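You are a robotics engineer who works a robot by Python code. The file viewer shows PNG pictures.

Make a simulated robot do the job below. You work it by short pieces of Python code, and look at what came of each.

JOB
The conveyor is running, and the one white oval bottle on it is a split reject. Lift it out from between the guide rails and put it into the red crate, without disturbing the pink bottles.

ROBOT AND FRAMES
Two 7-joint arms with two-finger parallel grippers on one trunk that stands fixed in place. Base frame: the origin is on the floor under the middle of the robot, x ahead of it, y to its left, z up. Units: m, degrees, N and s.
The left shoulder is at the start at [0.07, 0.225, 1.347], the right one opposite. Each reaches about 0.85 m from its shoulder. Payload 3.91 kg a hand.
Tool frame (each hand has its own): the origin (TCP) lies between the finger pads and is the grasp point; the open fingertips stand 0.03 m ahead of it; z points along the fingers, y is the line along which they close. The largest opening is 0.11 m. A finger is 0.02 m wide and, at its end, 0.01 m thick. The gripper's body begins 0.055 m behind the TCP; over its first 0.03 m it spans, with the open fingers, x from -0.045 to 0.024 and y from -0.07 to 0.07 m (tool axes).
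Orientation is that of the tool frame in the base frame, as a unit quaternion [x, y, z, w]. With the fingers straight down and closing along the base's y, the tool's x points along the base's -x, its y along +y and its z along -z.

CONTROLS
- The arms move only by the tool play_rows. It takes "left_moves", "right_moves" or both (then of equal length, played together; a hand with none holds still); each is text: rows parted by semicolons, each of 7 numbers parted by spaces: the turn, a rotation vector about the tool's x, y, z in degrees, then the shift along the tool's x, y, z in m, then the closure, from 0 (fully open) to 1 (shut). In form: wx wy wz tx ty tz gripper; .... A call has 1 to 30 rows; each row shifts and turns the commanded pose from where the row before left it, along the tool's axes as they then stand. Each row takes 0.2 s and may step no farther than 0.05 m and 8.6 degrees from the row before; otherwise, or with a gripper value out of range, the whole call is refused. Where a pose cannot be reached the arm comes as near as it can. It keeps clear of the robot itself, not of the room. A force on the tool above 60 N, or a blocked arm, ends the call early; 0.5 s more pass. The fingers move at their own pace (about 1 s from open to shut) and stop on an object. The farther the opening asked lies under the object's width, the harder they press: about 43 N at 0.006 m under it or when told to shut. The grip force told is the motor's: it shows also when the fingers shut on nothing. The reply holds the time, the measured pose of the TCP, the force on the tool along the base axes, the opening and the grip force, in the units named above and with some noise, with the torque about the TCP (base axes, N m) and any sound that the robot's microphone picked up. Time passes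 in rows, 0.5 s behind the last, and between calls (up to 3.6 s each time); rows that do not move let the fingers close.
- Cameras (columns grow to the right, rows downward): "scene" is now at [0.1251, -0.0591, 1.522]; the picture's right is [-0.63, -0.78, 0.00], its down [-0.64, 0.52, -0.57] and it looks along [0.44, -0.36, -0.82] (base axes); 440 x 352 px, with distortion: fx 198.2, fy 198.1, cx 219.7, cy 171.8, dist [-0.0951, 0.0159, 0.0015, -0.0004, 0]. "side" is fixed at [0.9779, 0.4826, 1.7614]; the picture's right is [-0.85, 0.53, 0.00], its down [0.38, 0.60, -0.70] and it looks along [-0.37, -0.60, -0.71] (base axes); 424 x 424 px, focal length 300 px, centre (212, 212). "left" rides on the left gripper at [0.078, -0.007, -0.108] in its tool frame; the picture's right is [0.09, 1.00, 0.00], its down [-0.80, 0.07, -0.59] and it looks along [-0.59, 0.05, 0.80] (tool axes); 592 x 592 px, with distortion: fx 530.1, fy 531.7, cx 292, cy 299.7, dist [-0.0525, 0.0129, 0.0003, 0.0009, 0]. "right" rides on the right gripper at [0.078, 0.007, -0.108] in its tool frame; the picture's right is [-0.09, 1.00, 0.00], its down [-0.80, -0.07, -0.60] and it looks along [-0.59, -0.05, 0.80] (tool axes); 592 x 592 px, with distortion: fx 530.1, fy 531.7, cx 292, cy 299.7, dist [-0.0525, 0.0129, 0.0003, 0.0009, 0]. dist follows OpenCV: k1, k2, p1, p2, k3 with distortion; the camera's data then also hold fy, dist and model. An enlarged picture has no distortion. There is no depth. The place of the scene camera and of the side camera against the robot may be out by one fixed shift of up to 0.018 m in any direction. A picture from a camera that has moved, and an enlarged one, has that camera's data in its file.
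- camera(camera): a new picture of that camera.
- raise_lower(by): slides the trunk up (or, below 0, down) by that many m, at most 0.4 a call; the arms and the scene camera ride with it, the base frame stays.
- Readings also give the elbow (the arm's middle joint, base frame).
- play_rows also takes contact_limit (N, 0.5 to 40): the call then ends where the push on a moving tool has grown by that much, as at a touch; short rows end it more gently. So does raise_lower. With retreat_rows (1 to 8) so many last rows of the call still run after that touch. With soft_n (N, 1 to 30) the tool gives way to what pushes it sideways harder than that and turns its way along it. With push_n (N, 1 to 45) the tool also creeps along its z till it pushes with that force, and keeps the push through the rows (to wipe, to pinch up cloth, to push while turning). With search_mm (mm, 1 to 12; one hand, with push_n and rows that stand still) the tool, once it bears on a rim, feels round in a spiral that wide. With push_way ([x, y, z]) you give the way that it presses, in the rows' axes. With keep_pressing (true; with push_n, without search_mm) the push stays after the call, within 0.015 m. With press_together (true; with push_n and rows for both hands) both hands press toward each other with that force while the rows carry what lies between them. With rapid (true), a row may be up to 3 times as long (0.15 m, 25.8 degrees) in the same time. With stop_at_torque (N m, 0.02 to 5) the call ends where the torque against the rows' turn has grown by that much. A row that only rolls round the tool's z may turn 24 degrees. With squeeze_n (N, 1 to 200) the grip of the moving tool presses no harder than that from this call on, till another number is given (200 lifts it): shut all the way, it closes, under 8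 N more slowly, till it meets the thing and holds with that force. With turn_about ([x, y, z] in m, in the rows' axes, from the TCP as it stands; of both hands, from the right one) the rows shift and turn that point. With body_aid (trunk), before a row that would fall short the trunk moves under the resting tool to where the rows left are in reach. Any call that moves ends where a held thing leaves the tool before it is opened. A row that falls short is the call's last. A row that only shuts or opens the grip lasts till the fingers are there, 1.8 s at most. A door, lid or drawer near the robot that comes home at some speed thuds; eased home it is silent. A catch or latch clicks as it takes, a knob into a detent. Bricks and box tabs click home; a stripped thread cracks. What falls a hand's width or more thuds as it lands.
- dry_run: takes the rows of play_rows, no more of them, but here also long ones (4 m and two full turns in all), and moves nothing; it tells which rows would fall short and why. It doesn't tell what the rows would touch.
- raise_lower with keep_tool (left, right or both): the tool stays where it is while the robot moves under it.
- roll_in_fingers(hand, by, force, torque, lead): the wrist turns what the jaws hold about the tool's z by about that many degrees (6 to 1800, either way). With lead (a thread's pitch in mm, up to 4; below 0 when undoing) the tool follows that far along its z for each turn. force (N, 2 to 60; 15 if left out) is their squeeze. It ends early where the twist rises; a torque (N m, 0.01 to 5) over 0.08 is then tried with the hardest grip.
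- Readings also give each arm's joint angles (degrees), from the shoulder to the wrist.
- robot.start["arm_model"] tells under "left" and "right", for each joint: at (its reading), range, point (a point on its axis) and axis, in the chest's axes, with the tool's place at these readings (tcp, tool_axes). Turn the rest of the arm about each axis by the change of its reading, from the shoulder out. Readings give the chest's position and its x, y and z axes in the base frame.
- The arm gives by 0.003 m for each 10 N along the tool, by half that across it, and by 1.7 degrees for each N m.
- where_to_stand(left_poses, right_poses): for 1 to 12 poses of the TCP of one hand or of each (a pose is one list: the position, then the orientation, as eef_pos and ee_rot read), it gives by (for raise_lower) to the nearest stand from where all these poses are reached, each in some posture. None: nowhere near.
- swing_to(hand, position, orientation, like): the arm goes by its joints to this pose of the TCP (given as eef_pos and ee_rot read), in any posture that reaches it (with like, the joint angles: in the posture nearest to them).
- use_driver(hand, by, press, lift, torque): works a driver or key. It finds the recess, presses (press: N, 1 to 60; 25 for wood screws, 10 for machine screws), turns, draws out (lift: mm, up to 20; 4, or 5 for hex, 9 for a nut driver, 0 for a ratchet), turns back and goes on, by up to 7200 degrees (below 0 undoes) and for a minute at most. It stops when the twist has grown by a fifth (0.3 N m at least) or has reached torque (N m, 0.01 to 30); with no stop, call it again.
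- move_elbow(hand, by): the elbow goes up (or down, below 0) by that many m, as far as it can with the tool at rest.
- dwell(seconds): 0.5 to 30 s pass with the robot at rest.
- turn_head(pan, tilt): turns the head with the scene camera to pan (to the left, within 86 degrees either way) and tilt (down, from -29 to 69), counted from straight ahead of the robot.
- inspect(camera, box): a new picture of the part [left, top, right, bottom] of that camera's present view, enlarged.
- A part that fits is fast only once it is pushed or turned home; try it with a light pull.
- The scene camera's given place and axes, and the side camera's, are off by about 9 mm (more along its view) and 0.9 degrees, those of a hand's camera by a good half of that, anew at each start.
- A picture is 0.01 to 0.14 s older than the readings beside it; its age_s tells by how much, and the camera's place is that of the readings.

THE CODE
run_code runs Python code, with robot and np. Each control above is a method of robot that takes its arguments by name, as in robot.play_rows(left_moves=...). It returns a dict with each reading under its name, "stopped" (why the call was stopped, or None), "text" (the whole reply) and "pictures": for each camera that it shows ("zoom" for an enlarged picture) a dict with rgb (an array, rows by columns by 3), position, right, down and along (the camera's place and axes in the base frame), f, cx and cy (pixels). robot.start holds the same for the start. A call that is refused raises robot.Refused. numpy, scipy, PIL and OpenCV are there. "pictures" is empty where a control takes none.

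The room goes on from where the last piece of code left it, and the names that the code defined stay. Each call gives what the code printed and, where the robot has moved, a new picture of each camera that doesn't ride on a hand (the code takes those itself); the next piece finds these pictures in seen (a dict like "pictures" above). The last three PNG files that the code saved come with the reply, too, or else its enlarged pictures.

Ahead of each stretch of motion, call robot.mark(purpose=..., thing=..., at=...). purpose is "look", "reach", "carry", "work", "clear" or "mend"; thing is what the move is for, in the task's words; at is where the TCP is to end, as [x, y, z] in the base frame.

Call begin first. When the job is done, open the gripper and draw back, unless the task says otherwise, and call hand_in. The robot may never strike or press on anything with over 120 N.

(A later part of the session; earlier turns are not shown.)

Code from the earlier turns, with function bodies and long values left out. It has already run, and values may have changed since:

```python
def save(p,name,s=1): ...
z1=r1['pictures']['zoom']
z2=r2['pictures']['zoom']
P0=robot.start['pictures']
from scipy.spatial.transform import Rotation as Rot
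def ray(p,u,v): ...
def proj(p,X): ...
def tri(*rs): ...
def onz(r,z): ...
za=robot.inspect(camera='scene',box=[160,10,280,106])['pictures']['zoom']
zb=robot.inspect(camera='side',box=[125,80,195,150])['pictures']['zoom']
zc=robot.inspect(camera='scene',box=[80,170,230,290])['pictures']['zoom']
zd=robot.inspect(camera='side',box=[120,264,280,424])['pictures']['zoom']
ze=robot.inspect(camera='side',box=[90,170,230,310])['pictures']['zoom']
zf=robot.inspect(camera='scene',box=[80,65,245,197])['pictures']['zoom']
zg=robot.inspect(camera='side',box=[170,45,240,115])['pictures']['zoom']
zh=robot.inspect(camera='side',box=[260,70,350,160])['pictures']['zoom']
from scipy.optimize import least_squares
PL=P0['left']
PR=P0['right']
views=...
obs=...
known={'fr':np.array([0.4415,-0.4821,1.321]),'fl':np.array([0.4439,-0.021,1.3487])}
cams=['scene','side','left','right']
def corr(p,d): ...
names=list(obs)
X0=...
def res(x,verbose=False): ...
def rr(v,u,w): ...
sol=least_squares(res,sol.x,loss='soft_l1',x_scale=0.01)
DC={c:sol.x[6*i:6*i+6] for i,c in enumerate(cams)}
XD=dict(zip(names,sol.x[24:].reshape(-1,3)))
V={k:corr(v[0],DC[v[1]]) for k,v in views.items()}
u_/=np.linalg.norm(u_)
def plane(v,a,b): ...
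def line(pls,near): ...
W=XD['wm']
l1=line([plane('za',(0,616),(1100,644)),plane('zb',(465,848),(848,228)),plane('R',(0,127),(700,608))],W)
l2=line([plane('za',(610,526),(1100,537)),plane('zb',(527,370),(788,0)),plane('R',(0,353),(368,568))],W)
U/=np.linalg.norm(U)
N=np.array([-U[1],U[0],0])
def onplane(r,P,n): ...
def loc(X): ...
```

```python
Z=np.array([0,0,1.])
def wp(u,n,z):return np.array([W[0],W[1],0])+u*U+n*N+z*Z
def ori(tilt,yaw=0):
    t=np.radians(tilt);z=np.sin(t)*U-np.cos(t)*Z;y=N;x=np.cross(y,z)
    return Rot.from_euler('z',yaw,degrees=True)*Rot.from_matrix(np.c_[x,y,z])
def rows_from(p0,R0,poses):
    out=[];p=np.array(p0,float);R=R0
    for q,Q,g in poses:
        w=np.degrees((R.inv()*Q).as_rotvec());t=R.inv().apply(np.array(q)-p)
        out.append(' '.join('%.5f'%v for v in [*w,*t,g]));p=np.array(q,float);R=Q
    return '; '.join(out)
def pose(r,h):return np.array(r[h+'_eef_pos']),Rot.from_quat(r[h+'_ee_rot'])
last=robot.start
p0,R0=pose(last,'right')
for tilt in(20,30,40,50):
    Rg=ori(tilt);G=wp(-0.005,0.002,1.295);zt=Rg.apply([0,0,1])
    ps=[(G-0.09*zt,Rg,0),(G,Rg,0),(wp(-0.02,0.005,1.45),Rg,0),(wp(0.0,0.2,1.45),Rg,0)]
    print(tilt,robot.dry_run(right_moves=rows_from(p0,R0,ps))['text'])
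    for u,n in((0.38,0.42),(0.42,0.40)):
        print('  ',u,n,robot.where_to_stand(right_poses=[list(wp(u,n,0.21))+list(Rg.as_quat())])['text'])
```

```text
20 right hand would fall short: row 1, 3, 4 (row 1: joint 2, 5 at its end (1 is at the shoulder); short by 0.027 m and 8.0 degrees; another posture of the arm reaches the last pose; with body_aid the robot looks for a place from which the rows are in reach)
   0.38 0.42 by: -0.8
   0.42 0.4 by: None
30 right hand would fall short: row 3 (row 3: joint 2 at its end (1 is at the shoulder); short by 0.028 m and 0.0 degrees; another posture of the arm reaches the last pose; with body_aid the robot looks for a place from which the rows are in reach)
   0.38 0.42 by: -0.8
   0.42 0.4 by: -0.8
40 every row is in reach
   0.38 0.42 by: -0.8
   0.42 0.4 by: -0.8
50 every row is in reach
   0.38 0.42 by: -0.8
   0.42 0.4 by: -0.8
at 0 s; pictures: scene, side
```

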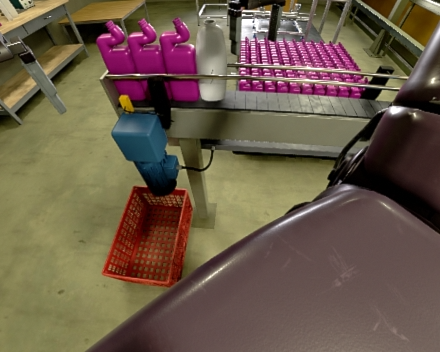

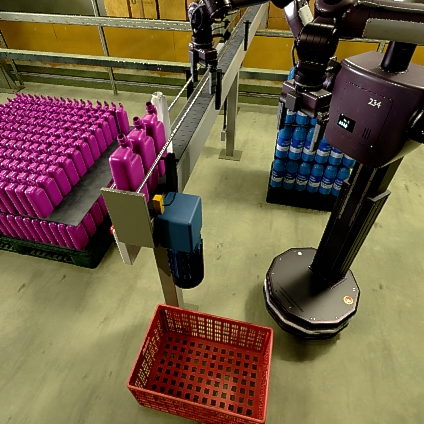

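```python
print(tri(rr('zc',587,279),rr('zd',180,652)), tri(rr('zc',451,739),rr('zd',683,785)), tri(rr('zc',619,753),rr('zd',707,591)),tri(rr('zc',726,287),rr('zd',239,477)))
for n in 'ABCD':print(n,loc(XD[n]))
for a in[(230,225),(500,286),(780,348),(797,370),(780,600),(762,800)]:print('inner rim',loc(onz(rr('zd',*a),0.319)))
AM=robot.start['arm_model']
def fk(h,q,chest=(0.0049,-0.0017,1.347)):
    m=AM[h];T=np.eye(4);pts=[]
    for i in range(7):
        P=np.array(m['point'][i]);a=np.array(m['axis'][i]);a=a/np.linalg.norm(a)
        pts.append(T[:3,:3]@P+T[:3,3])
        Rm=Rot.from_rotvec(a*np.radians(q[i]-m['at'][i])).as_matrix();S=np.eye(4);S[:3,:3]=Rm;S[:3,3]=P-Rm@P;T=T@S
    C=np.array(robot.start['chest axes']).T
    return C@(T[:3,:3]@np.array(m['tcp'])+T[:3,3])+chest,Rot.from_matrix(C@T[:3,:3]@np.array(m['tool_axes']).T),np.array(pts)@C.T+chest
def ik(h,p,R,q0,chest=(0.0049,-0.0017,1.347)):
    lo,hi=np.array(AM[h]['range']).T
    def f(q):
        a,B,_=fk(h,q,chest);return np.r_[(a-p)*100,(B*R.inv()).as_rotvec()*20,(q-q0)*0.002]
    s=least_squares(f,np.clip(q0,lo+.01,hi-.01),bounds=(lo,hi));return s.x,np.linalg.norm(s.fun[:3])/100,np.degrees(np.linalg.norm(s.fun[3:6])/20)
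q=np.array(AM['right']['at']);print(fk('right',q)[0])
Rg=ori(40);G=wp(-0.005,0.002,1.295);zt=Rg.apply([0,0,1])
for p,R,cz in[(G-0.09*zt,Rg,1.347),(G,Rg,1.347),(wp(-0.02,0.005,1.45),Rg,1.347),(wp(0.05,0.25,1.44),Rg,1.347),(wp(0.25,0.37,1.3),ori(40,-10),1.347),(wp(0.42,0.37,1.2),ori(40,-20),1.347),(wp(0.42,0.37,0.215),ori(40,-20),0.53)]:
    q,e,ea=ik('right',p,R,q,(0.0049,-0.0017,cz));pts=fk('right',q,(0.0049,-0.0017,cz))[2]
    print(p,q.round(0),round(e,4),round(ea,1),'elbow',loc(pts[3]),'wrist',loc(pts[5]))
zi=robot.inspect(camera='side',box=[175,0,255,80])['pictures']['zoom'];save(zi,'a.png',2)
views['zi']=(zi,'side',2);V['zi']=corr(zi,DC['side'])
print(proj(V['zi'],P0['right']['position'])*2)
```

```text
(array([ 0.997 , -0.0644,  0.0159]), [0.0018, 0.0018]) (array([0.648 , 0.2862, 0.0162]), [0.0012, 0.0012]) (array([0.5281, 0.1656, 0.0146]), [0.0002, 0.0002]) (array([ 0.8769, -0.1848,  0.0156]), [0.0006, 0.0006])
A [ 0.2271 -0.0559  0.3204]
B [ 0.6203 -0.0546  0.3195]
C [0.6197 0.5367 0.3189]
D [0.2259 0.5367 0.3188]
inner rim [ 0.235  -0.0253  0.319 ]
inner rim [0.2376 0.2448 0.319 ]
inner rim [0.239  0.5085 0.319 ]
inner rim [0.256  0.5256 0.319 ]
inner rim [0.4509 0.5289 0.319 ]
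inner rim [0.5937 0.529  0.319 ]
[ 0.4376 -0.4245  1.3531]
[ 0.5685 -0.4758  1.3639] [-21. 128.  15.  67. -47.  63.  71.] 0.0 0.0 elbow [-0.3422  0.3047  1.515 ] wrist [-0.185   0.002   1.5095]
[ 0.6094 -0.435   1.295 ] [-33. 125.  24.  71. -39.  53.  78.] 0.0 0.0 elbow [-0.3281  0.2815  1.4879] wrist [-0.1271  0.002   1.4406]
[ 0.5967 -0.4434  1.45  ] [-26. 140.  16.  55. -41.  74.  81.] 0.0 0.0 elbow [-0.2881  0.3148  1.5496] wrist [-0.1421  0.005   1.5956]
[ 0.4733 -0.2205  1.44  ] [  1. 128.  32. 109. -48.  46. 112.] 0.0 0.0 elbow [-0.3914  0.3582  1.5395] wrist [-0.0721  0.25    1.5856]
[0.5303 0.0057 1.3   ] [-64. 147.  89. 108. -65.  -2. 135.] 0.0038 1.3 elbow [-0.1749  0.2612  1.4623] wrist [0.1235 0.387  1.443 ]
[0.6507 0.1257 1.2   ] [-66. 147.  66. 104. -26.  -9. 131.] 0.1179 20.3 elbow [-0.1715  0.2558  1.4463] wrist [0.1545 0.3398 1.3358]
[0.6507 0.1257 0.215 ] [-66. 147.  49. 107. -13. -11. 130.] 0.185 17.6 elbow [-0.173   0.2535  0.624 ] wrist [0.1196 0.3272 0.4294]
[[511.8989 432.8449]]
at 0 s; pictures: a.png
```

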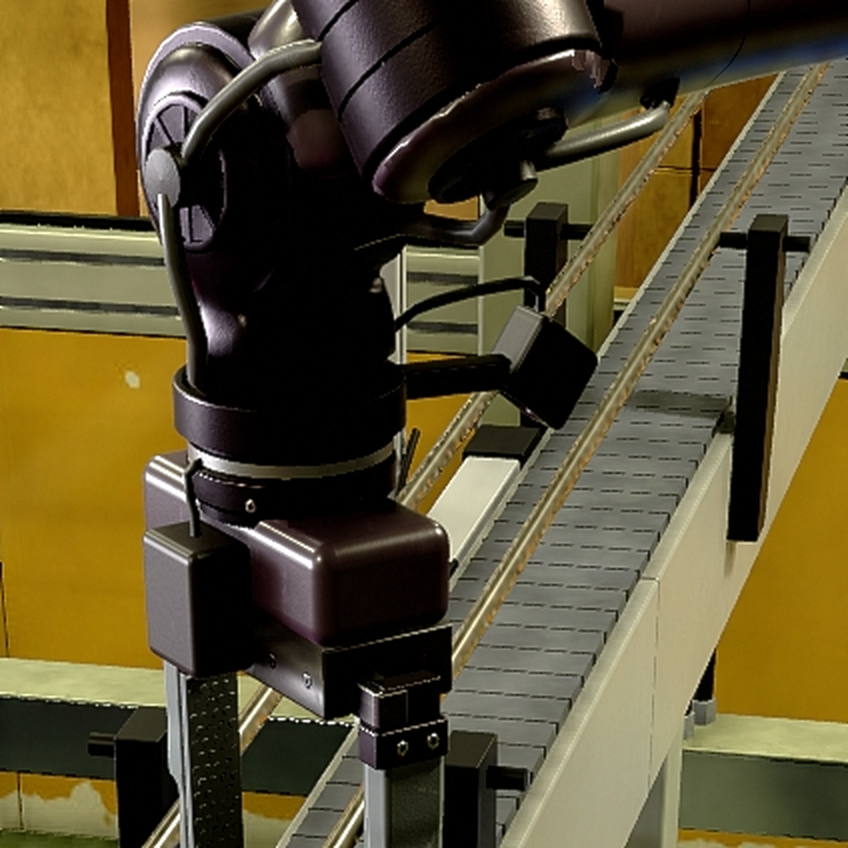

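```python
pl0,Rl0=pose(last,'left')
Lp=np.array([0.36,0.42,1.33])
ps=[(G-0.09*zt,Rg,0),(G,Rg,0),(wp(-0.02,0.005,1.44),Rg,0),(wp(0.0,0.2,1.44),Rg,0),(wp(0.05,0.33,1.3),ori(40,-15),0),(wp(0.2,0.37,1.15),ori(40,-25),0),(wp(0.41,0.37,1.1),ori(40,-30),0)]
ls=[(Lp,Rl0,0)]*len(ps)
print(robot.dry_run(right_moves=rows_from(p0,R0,ps),left_moves=rows_from(pl0,Rl0,ls))['text'])
rng=np.random.default_rng(0)
lo,hi=np.array(AM['right']['range']).T
def sols(h,p,R,n=60,chest=(0.0049,-0.0017,1.347)):
    out=[]
    for i in range(n):
        q,e,ea=ik(h,p,R,rng.uniform(lo,hi),chest)
        if e<0.002 and ea<0.5 and all(np.abs(q-o).max()>10 for o in out):out.append(q)
    return sorted(out,key=lambda q:q[0])
qs=np.array(AM['right']['at'])
for nm,p,R in[('grasp',G,Rg),('lift',wp(-0.02,0.005,1.44),Rg),('place',wp(0.41,0.37,1.03),ori(40,-30))]:
    print(nm)
    for q in sols('right',p,R):print('  ',q.round(0),'elbow',loc(fk('right',q)[2][3]))
```

```text
left hand would fall short: row 1, 2, 3, 4, 5, 6, 7 (row 1: joint 1, 5 at its end (1 is at the shoulder); short by 0.166 m and 0.0 degrees; another posture of the arm reaches the last pose; with body_aid the robot looks for a place from which the rows are in reach)
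right hand would fall short: row 6, 7 (row 6: joint 1, 2 at its end (1 is at the shoulder); short by 0.013 m and 1.0 degrees; another posture of the arm reaches the last pose; with body_aid the robot looks for a place from which the rows are in reach)
grasp
   [-66. 119.  84.  57. -80.  30.  49.] elbow [-0.3105  0.247   1.4119]
   [-44. 121.  46.  66. -59.  46.  64.] elbow [-0.326   0.2657  1.4568]
   [-32. 146. -20.  71.  42.  52. 135.] elbow [-0.2567  0.305   1.544 ]
   [-31. 127.  18.  72. -32.  54.  83.] elbow [-0.3267  0.2861  1.4966]
   [-28. 130.  10.  74. -20.  55.  91.] elbow [-0.3219  0.293   1.51  ]
   [-27. 133.   2.  75.  -6.  56. 101.] elbow [-0.313   0.2993  1.523 ]
   [-27. 136.  -3.  75.   4.  56. 108.] elbow [-0.3039  0.3028  1.531 ]
   [109.  61. -87.  55. -84.  26.  46.] elbow [-0.3056  0.2437  1.4022]
   [ 117.   61. -101.   58.  -78.   33.   50.] elbow [-0.3134  0.2491  1.418 ]
   [131.  21. 133.  55.  84.  26. 164.] elbow [-0.1702  0.2923  1.5159]
   [139.  27. 147.  63.  68.  41. 153.] elbow [-0.2095  0.2986  1.535 ]
   [ 143.   57. -147.   69.  -48.   50.   72.] elbow [-0.3284  0.2744  1.4744]
lift
   [-41. 145.  31.  32. -84.  75.  40.] elbow [-0.2256  0.2897  1.5253]
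   [-35. 141.  30.  43. -71.  71.  54.] elbow [-0.2593  0.2955  1.5323]
   [-27. 139.  20.  54. -49.  72.  75.] elbow [-0.2877  0.3091  1.5433]
   [-24. 139.  14.  58. -36.  73.  86.] elbow [-0.2965  0.3163  1.5489]
   [-21. 142.  -4.  62.  14.  74. 124.] elbow [-0.2974  0.3276  1.5601]
   [-20. 141.   0.  62.  -1.  74. 112.] elbow [-0.3015  0.3274  1.5587]
   [ 141.   37. -147.   36.  -80.   72.   46.] elbow [-0.242   0.2911  1.5276]
place
   [ 32. -23. -32.  62.  31. -60.  -9.] elbow [-0.0356  0.5086  1.1265]
   [ 38. -11. -43.  65.   5. -66.  27.] elbow [-0.0524  0.4473  1.1266]
   [ 44.  -6. -49.  65. -14. -65.  50.] elbow [-0.0526  0.4127  1.143 ]
   [ 53.  -2. -58.  62. -32. -60.  76.] elbow [-0.0433  0.3793  1.1766]
   [ 62.  -1. -68.  60. -42. -52.  94.] elbow [-0.032   0.3607  1.2109]
   [ 69.  -1. -79.  59. -46. -45. 107.] elbow [-0.0219  0.3518  1.2417]
   [  83.   -4. -101.   58.  -47.  -29.  130.] elbow [-0.0009  0.3521  1.3052]
   [  92.   -8. -118.   59.  -44.  -18.  145.] elbow [0.0135 0.3674 1.3472]
at 0 s; pictures: scene, side
```

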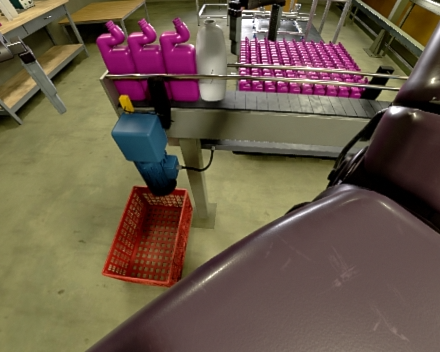

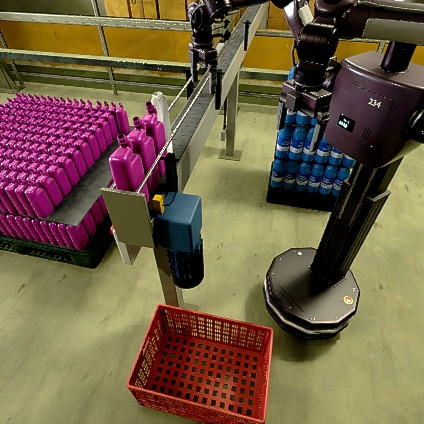

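```python
from scipy.interpolate import CubicSpline, PchipInterpolator
def path(keys,n):
    K=np.array(keys,float);s=np.r_[0,np.cumsum(np.linalg.norm(np.diff(K[:,:3],axis=0),axis=1))]
    f=PchipInterpolator(s,K);return f(np.linspace(0,s[-1],n+1)[1:])
pre=[(G-0.09*zt,Rg,0),(G,Rg,0),(wp(-0.02,0.005,1.44),Rg,0)]
for mid in ([(-0.02,0.14,1.44,0),(-0.02,0.25,1.3,0),(0.0,0.3,1.1,0),(0.15,0.36,1.03,-10)],
            [(-0.02,0.14,1.44,0),(0.0,0.27,1.3,0),(0.05,0.33,1.12,0),(0.2,0.37,1.03,-10)],
            [(-0.04,0.14,1.44,0),(-0.06,0.22,1.28,0),(-0.05,0.27,1.08,0),(0.1,0.35,0.98,-5)],
            [(-0.04,0.14,1.44,0),(-0.08,0.22,1.25,5),(-0.08,0.26,1.0,10),(0.1,0.35,0.93,0)]):
    K=path([(-0.02,0.005,1.44,0)]+mid+[(0.41,0.37,1.04,-30)],24)
    ps=pre+[(wp(*k[:3]),ori(40,k[3]),0) for k in K]
    print(mid,robot.dry_run(right_moves=rows_from(p0,R0,ps))['text'])
for Lp,yaw,tl in[((0.44,0.36,1.379),0,0),((0.42,0.40,1.3),0,0),((0.42,0.40,1.3),30,0),((0.45,0.42,1.33),0,-15),((0.40,0.42,1.25),0,0),((0.48,0.40,1.379),0,-20)]:
    RL=Rot.from_euler('z',yaw,degrees=True)*Rot.from_euler('y',tl,degrees=True)*Rl0
    print(Lp,yaw,tl,robot.dry_run(left_moves=rows_from(pl0,Rl0,[(Lp,RL,0)]))['text'])
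```

```text
[(-0.02, 0.14, 1.44, 0), (-0.02, 0.25, 1.3, 0), (0.0, 0.3, 1.1, 0), (0.15, 0.36, 1.03, -10)] every row is in reach
[(-0.02, 0.14, 1.44, 0), (0.0, 0.27, 1.3, 0), (0.05, 0.33, 1.12, 0), (0.2, 0.37, 1.03, -10)] right hand would fall short: row 21, 22, 23, 24, 25, 26, 27 (row 21: joint 1, 2 at its end (1 is at the shoulder); short by 0.021 m and 1.0 degrees; another posture of the arm reaches the last pose; with body_aid the robot looks for a place from which the rows are in reach)
[(-0.04, 0.14, 1.44, 0), (-0.06, 0.22, 1.28, 0), (-0.05, 0.27, 1.08, 0), (0.1, 0.35, 0.98, -5)] every row is in reach
[(-0.04, 0.14, 1.44, 0), (-0.08, 0.22, 1.25, 5), (-0.08, 0.26, 1.0, 10), (0.1, 0.35, 0.93, 0)] every row is in reach
(0.44, 0.36, 1.379) 0 0 left hand would fall short: row 1 (row 1: joint 3, 5 at its end (1 is at the shoulder); short by 0.095 m and 0.0 degrees; another posture of the arm reaches the last pose; with body_aid the robot looks for a place from which the rows are in reach)
(0.42, 0.4, 1.3) 0 0 left hand would fall short: row 1 (row 1: joint 3, 5 at its end (1 is at the shoulder); short by 0.098 m and 0.0 degrees; another posture of the arm reaches the last pose; with body_aid the robot looks for a place from which the rows are in reach)
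(0.42, 0.4, 1.3) 30 0 left hand would fall short: row 1 (row 1: joint 3, 5 at its end (1 is at the shoulder); short by 0.098 m and 8.0 degrees; another posture of the arm reaches the last pose; with body_aid the robot looks for a place from which the rows are in reach)
(0.45, 0.42, 1.33) 0 -15 left hand would fall short: row 1 (row 1: joint 1, 3, 5 at its end (1 is at the shoulder); short by 0.074 m and 3.0 degrees; another posture of the arm reaches the last pose; with body_aid the robot looks for a place from which the rows are in reach)
(0.4, 0.42, 1.25) 0 0 left hand would fall short: row 1 (row 1: joint 3, 5 at its end (1 is at the shoulder); short by 0.11 m and 0.0 degrees; another posture of the arm reaches the last pose; with body_aid the robot looks for a place from which the rows are in reach)
(0.48, 0.4, 1.379) 0 -20 left hand would fall short: row 1 (row 1: joint 1, 3, 5 at its end (1 is at the shoulder); short by 0.024 m and 1.0 degrees; another posture of the arm reaches the last pose; with body_aid the robot looks for a place from which the rows are in reach)
at 0 s; pictures: scene, side
```

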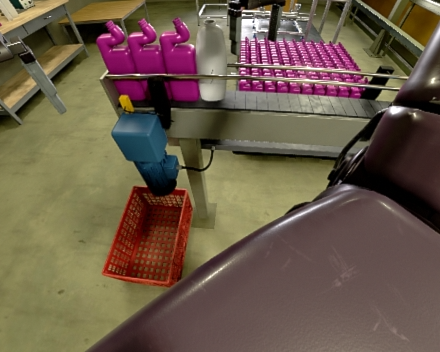

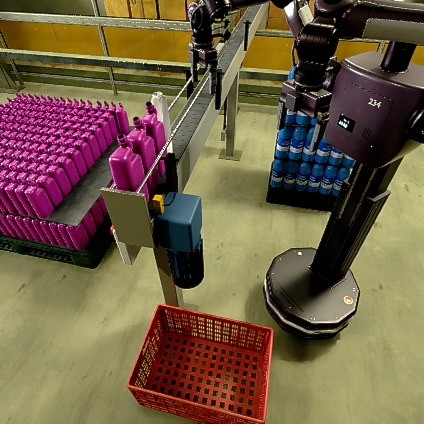

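```python
from scipy.spatial.transform import Slerp
def ease(n,a=0.25):
    t=(np.arange(n)+.5)/n;v=np.minimum(1,np.minimum(t,1-t)/a);s=np.cumsum(v);return s/s[-1]
def bez(P,s):
    P=[np.array(p,float) for p in P]
    while len(P)>1:P=[a*(1-s)+b*s for a,b in zip(P[:-1],P[1:])]
    return P[0]
PG=G-0.09*zt
sl=Slerp([0,1],Rot.concatenate([R0,Rg]))
ps=[(bez([p0,wp(-0.095,0.02,1.385),PG],s),sl(min(s,1)),0) for s in ease(10,0.2)]
mv=rows_from(p0,R0,ps)
d=robot.dry_run(right_moves=mv)['text'];print(d)
if 'every row' in d:
    robot.mark(purpose='reach',thing='white oval bottle',at=[float(v) for v in G])
    last=robot.play_rows(right_moves=mv);print(last['text'])
    c1=robot.camera(camera='right')['pictures']['right'];save(c1,'a.png',1.5)
    zj=robot.inspect(camera='scene',box=[160,10,280,106])['pictures']['zoom'];save(zj,'b.png',2.5)
    zk=robot.inspect(camera='side',box=[125,60,195,130])['pictures']['zoom'];save(zk,'c.png',2)
```

```text
every row is in reach
t: 3.2
left_eef_pos: [0.4439, 0.0338, 1.3789]
left_ee_rot: [0.0, 1.0, 0.001, -0.001]
left_ft_force: [0.0, -1.1, -0.4]
left_moment: [0.0, 0.03, -0.01]
left_grip_width: 0.11
left_gripper_force: 0.1
left_joint angles: [151.0, 7.8, -118.3, 85.1, -83.9, 60.8, 154.5]
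left_elbow: [0.2249, 0.2477, 1.6046]
right_eef_pos: [0.5669, -0.4745, 1.3656]
right_ee_rot: [-0.362, 0.868, 0.129, 0.316]
right_ft_force: [0.1, 0.7, 0.1]
right_moment: [0.02, -0.02, 0.01]
right_grip_width: 0.1102
right_gripper_force: 0.1
right_joint angles: [-19.0, 127.5, 14.6, 68.7, -47.7, 62.0, 71.2]
right_elbow: [0.1474, -0.46, 1.518]
right joints allow a turn about the tool's z of: [120.0, -330.0]
trunk travel left (down, up): [-0.842, 0.098]
chest position: [0.0045, -0.0026, 1.346]
chest axes: [[1.0, 0.0, -0.0036], [0.0, 1.0, 0.002], [0.0036, -0.002, 1.0]]
head pan, tilt: [-39.1, 54.8]
at 3 s; pictures: scene, side, a.png, b.png, c.png
```

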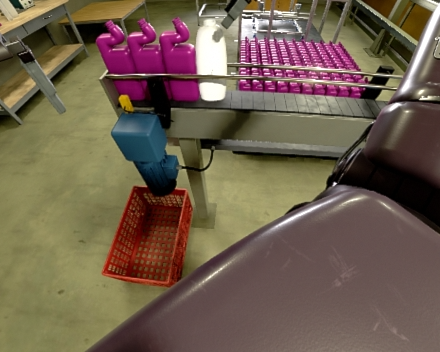

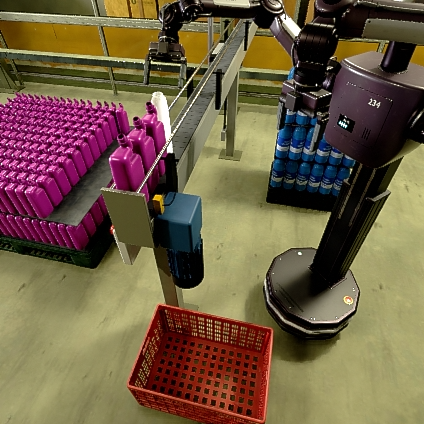

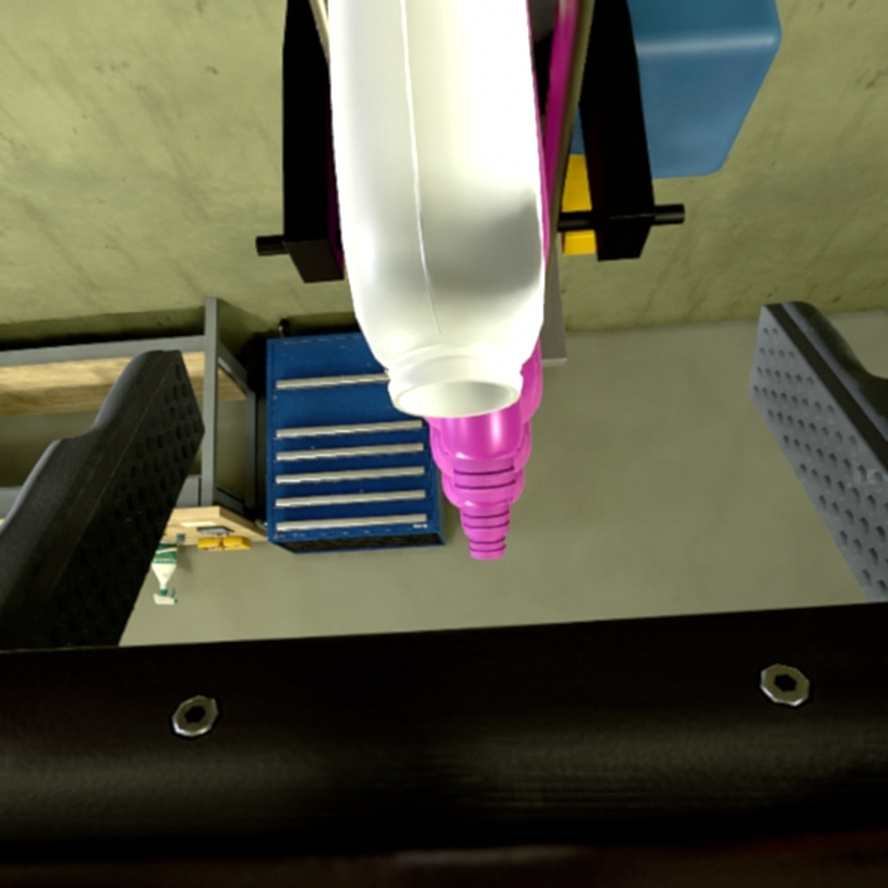

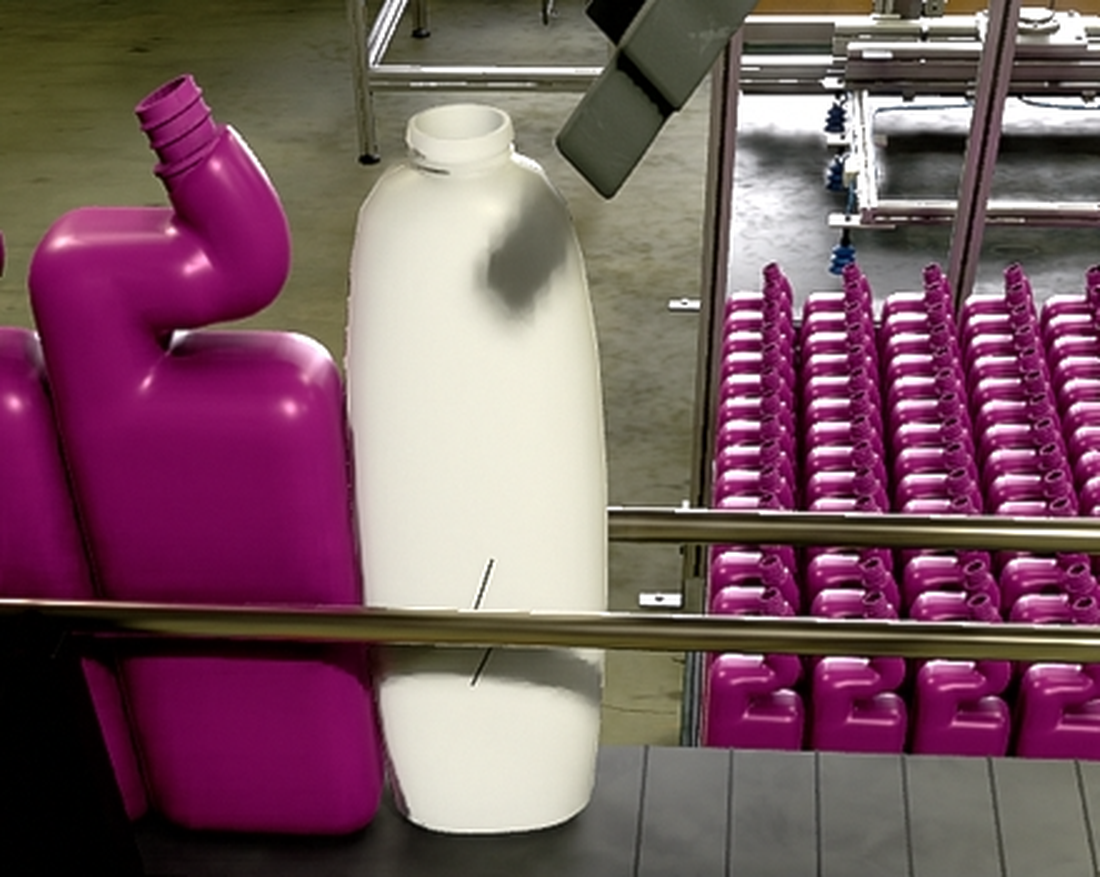

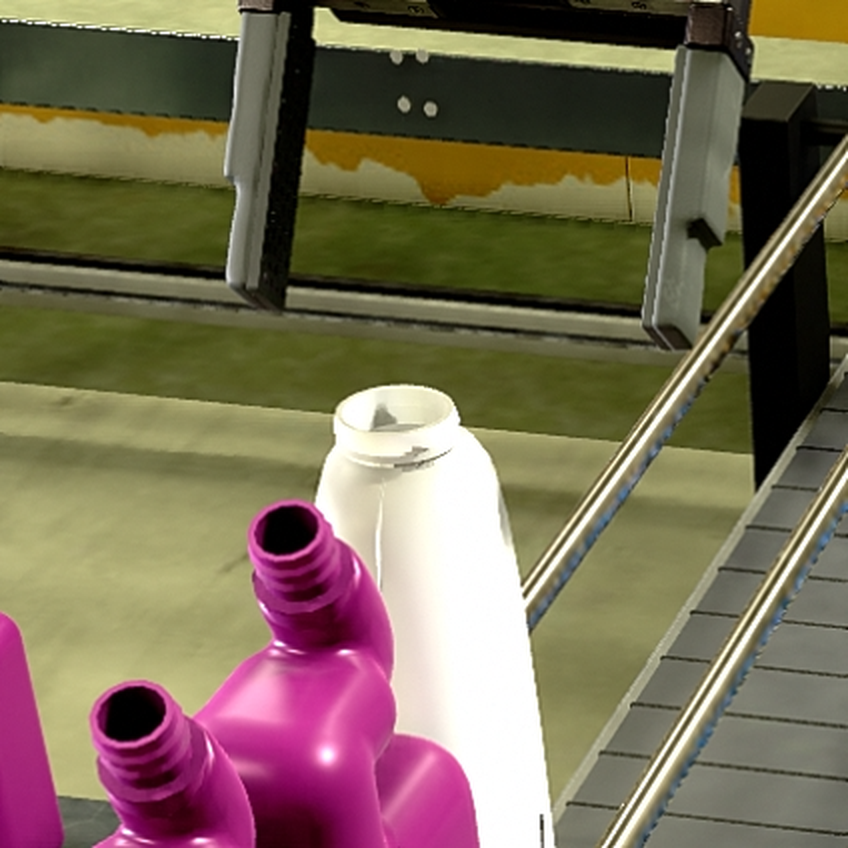

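```python
p1,R1=pose(last,'right');print(loc(p1))
for y in(-0.055,0.055):
    for x in(0.01,-0.01):print(y,x,proj(c1,p1+R1.apply([x,y,0.03]))*1.5)
print('W',proj(c1,W)*1.5)
for a in[(457,398),(391,398),(522,390),(353,300),(545,285),(340,200),(542,190),(331,60),(533,50)]:
    print(a,loc(onplane(ray(c1,a[0]/1.5,a[1]/1.5),W,U)))
for a,u in[((438,332),-0.025),((420,230),-0.038),((402,0),-0.046)]:print('seam',loc(onplane(ray(c1,a[0]/1.5,a[1]/1.5),W+u*U,U)))
print(tri(ray(c1,457/1.5,398/1.5),rr('za',462,124),rr('zb',395,167)))
print('pink',loc(onplane(ray(c1,488/1.5,556/1.5),XD['pm3'],U)))
```

```text
[-0.063   0.004   1.3656]
-0.055 0.01 [[155.2492 328.7698]]
-0.055 -0.01 [[183.5713 413.9592]]
0.055 0.01 [[730.727  281.4468]]
0.055 -0.01 [[718.3717 373.2295]]
W [[434.7532 385.5747]]
(457, 398) [0.     0.0054 1.339 ]
(391, 398) [ 0.     -0.0112  1.3377]
(522, 390) [0.     0.0218 1.338 ]
(353, 300) [ 0.     -0.0202  1.3103]
(545, 285) [-0.      0.0299  1.3102]
(340, 200) [-0.     -0.023   1.2808]
(542, 190) [0.     0.0315 1.2828]
(331, 60) [ 0.     -0.0247  1.2354]
(533, 50) [-0.      0.0328  1.2382]
seam [-0.025   0.0027  1.3311]
seam [-0.038   0.0006  1.3128]
seam [-0.046  -0.0003  1.2604]
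(array([ 0.613 , -0.4297,  1.337 ]), [0.0026, 0.0019, 0.0025])
pink [0.0917 0.0109 1.3695]
at 3 s; pictures: none, as the robot has not moved
```

```python
G=wp(-0.005,0.0005,1.295)
sl=Slerp([0,1],Rot.concatenate([R1,Rg]))
ps=[(p1+(G-p1)*s,sl(min(s,1)),0.27*s) for s in ease(6,0.3)]+[(G,Rg,1)]
robot.mark(purpose='reach',thing='white oval bottle',at=[float(v) for v in G])
last=robot.play_rows(right_moves=rows_from(p1,R1,ps),squeeze_n=16);print(last['text'])
print(loc(np.array(last['right_eef_pos'])))
c2=robot.camera(camera='right')['pictures']['right'];save(c2,'a.png',1.5)
zj=robot.inspect(camera='scene',box=[160,10,280,106])['pictures']['zoom'];save(zj,'b.png',2.5)
```

```text
t: 8.4
left_eef_pos: [0.4439, 0.0338, 1.3789]
left_ee_rot: [0.0, 1.0, 0.001, -0.001]
left_ft_force: [0.2, -0.6, 1.2]
left_moment: [-0.04, 0.01, -0.01]
left_grip_width: 0.11
left_gripper_force: 0.0
left_joint angles: [151.0, 7.8, -118.3, 85.1, -83.9, 60.8, 154.5]
left_elbow: [0.2249, 0.2477, 1.6046]
right_eef_pos: [0.6114, -0.4351, 1.2926]
right_ee_rot: [-0.356, 0.869, 0.133, 0.316]
right_ft_force: [0.5, 0.4, 1.0]
right_moment: [-0.05, -0.02, 0.01]
right_grip_width: 0.0491
right_gripper_force: 11.9
right_joint angles: [-32.0, 124.8, 23.9, 72.2, -39.2, 52.0, 78.5]
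right_elbow: [0.1813, -0.4672, 1.488]
right joints allow a turn about the tool's z of: [110.0, -310.0]
trunk travel left (down, up): [-0.842, 0.098]
chest position: [0.0047, -0.0024, 1.346]
chest axes: [[1.0, 0.0, -0.0037], [0.0, 1.0, 0.0019], [0.0037, -0.0019, 1.0]]
head pan, tilt: [-39.1, 54.8]
[-0.0037  0.0005  1.2926]
at 8 s; pictures: scene, side, a.png, b.png
```

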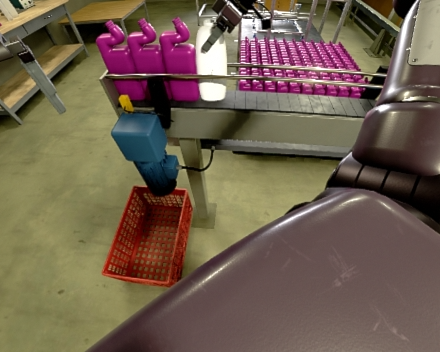

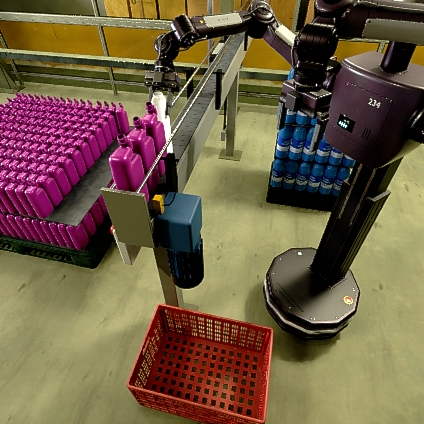

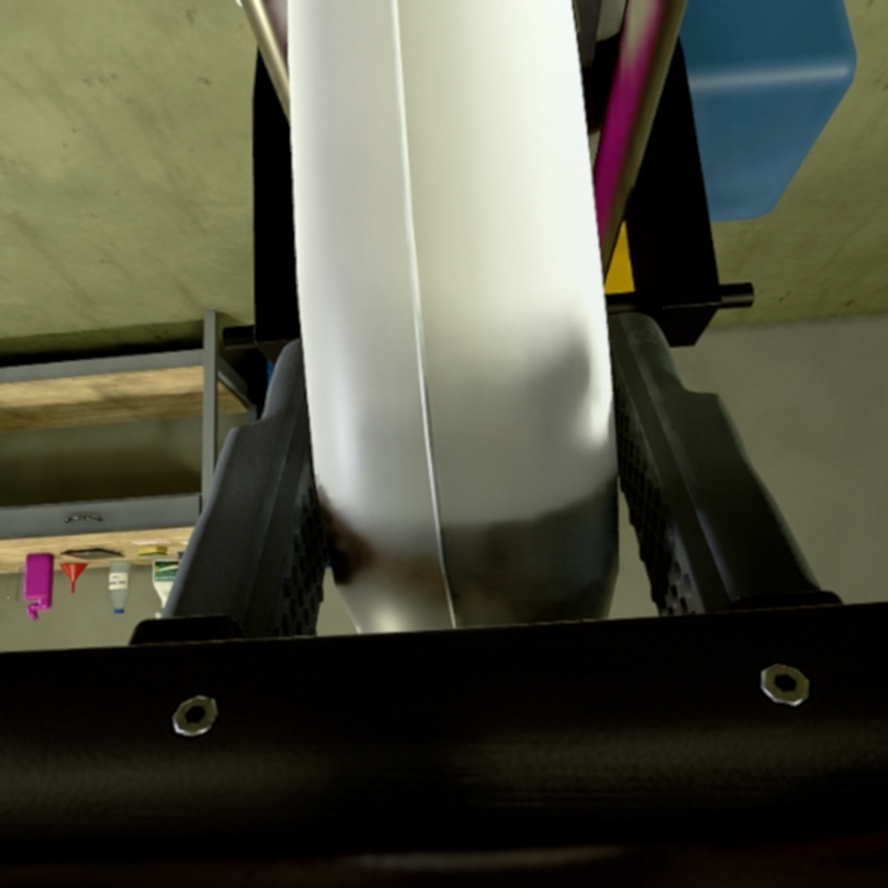

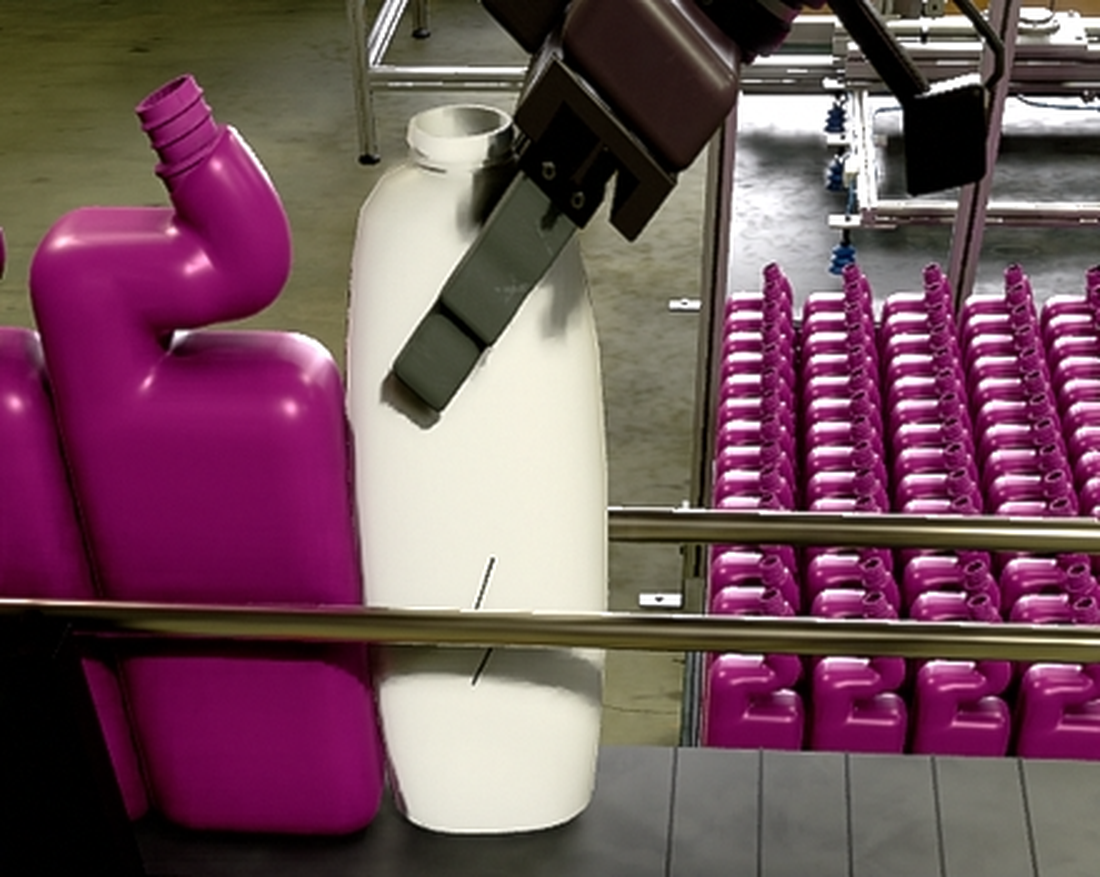

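```python
p2,R2=pose(last,'right')
LF=wp(-0.03,0.007,1.44)
ps=[(bez([p2,wp(-0.028,0.007,1.312),wp(-0.03,0.007,1.37),LF],s),R2,1) for s in ease(10,0.3)]
mv=rows_from(p2,R2,ps)
d=robot.dry_run(right_moves=mv)['text'];print(d)
if 'every row' in d:
    robot.mark(purpose='carry',thing='white oval bottle',at=[float(v) for v in LF])
    last=robot.play_rows(right_moves=mv);print(last['text'])
    print(loc(np.array(last['right_eef_pos'])))
    c3=robot.camera(camera='right')['pictures']['right'];save(c3,'a.png',1.5)
    zj=robot.inspect(camera='scene',box=[95,0,275,144])['pictures']['zoom'];save(zj,'b.png',2.5)
    zk=robot.inspect(camera='side',box=[80,20,250,190])['pictures']['zoom'];save(zk,'c.png',2)
```

```text
every row is in reach
t: 11.1
left_eef_pos: [0.4443, 0.0337, 1.3788]
left_ee_rot: [0.0, 1.0, 0.001, -0.001]
left_ft_force: [-0.1, -0.2, -0.9]
left_moment: [-0.01, -0.01, -0.02]
left_grip_width: 0.11
left_gripper_force: 0.1
left_joint angles: [151.0, 7.8, -118.3, 85.1, -83.9, 60.8, 154.5]
left_elbow: [0.2249, 0.2477, 1.6046]
right_eef_pos: [0.5881, -0.4499, 1.4421]
right_ee_rot: [-0.356, 0.869, 0.13, 0.318]
right_ft_force: [0.5, 0.3, -0.3]
right_moment: [0.01, -0.03, 0.0]
right_grip_width: 0.0489
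right_gripper_force: 12.5
right_joint angles: [-22.6, 137.6, 17.1, 58.1, -47.5, 71.6, 76.1]
right_elbow: [0.1734, -0.4232, 1.5478]
right joints allow a turn about the tool's z of: [130.0, -350.0]
trunk travel left (down, up): [-0.842, 0.098]
chest position: [0.005, -0.0024, 1.346]
chest axes: [[1.0, 0.0, -0.0039], [0.0, 1.0, 0.0019], [0.0039, -0.0019, 1.0]]
head pan, tilt: [-39.1, 54.8]
[-0.0306  0.0065  1.4421]
at 11 s; pictures: scene, side, a.png, b.png, c.png
```

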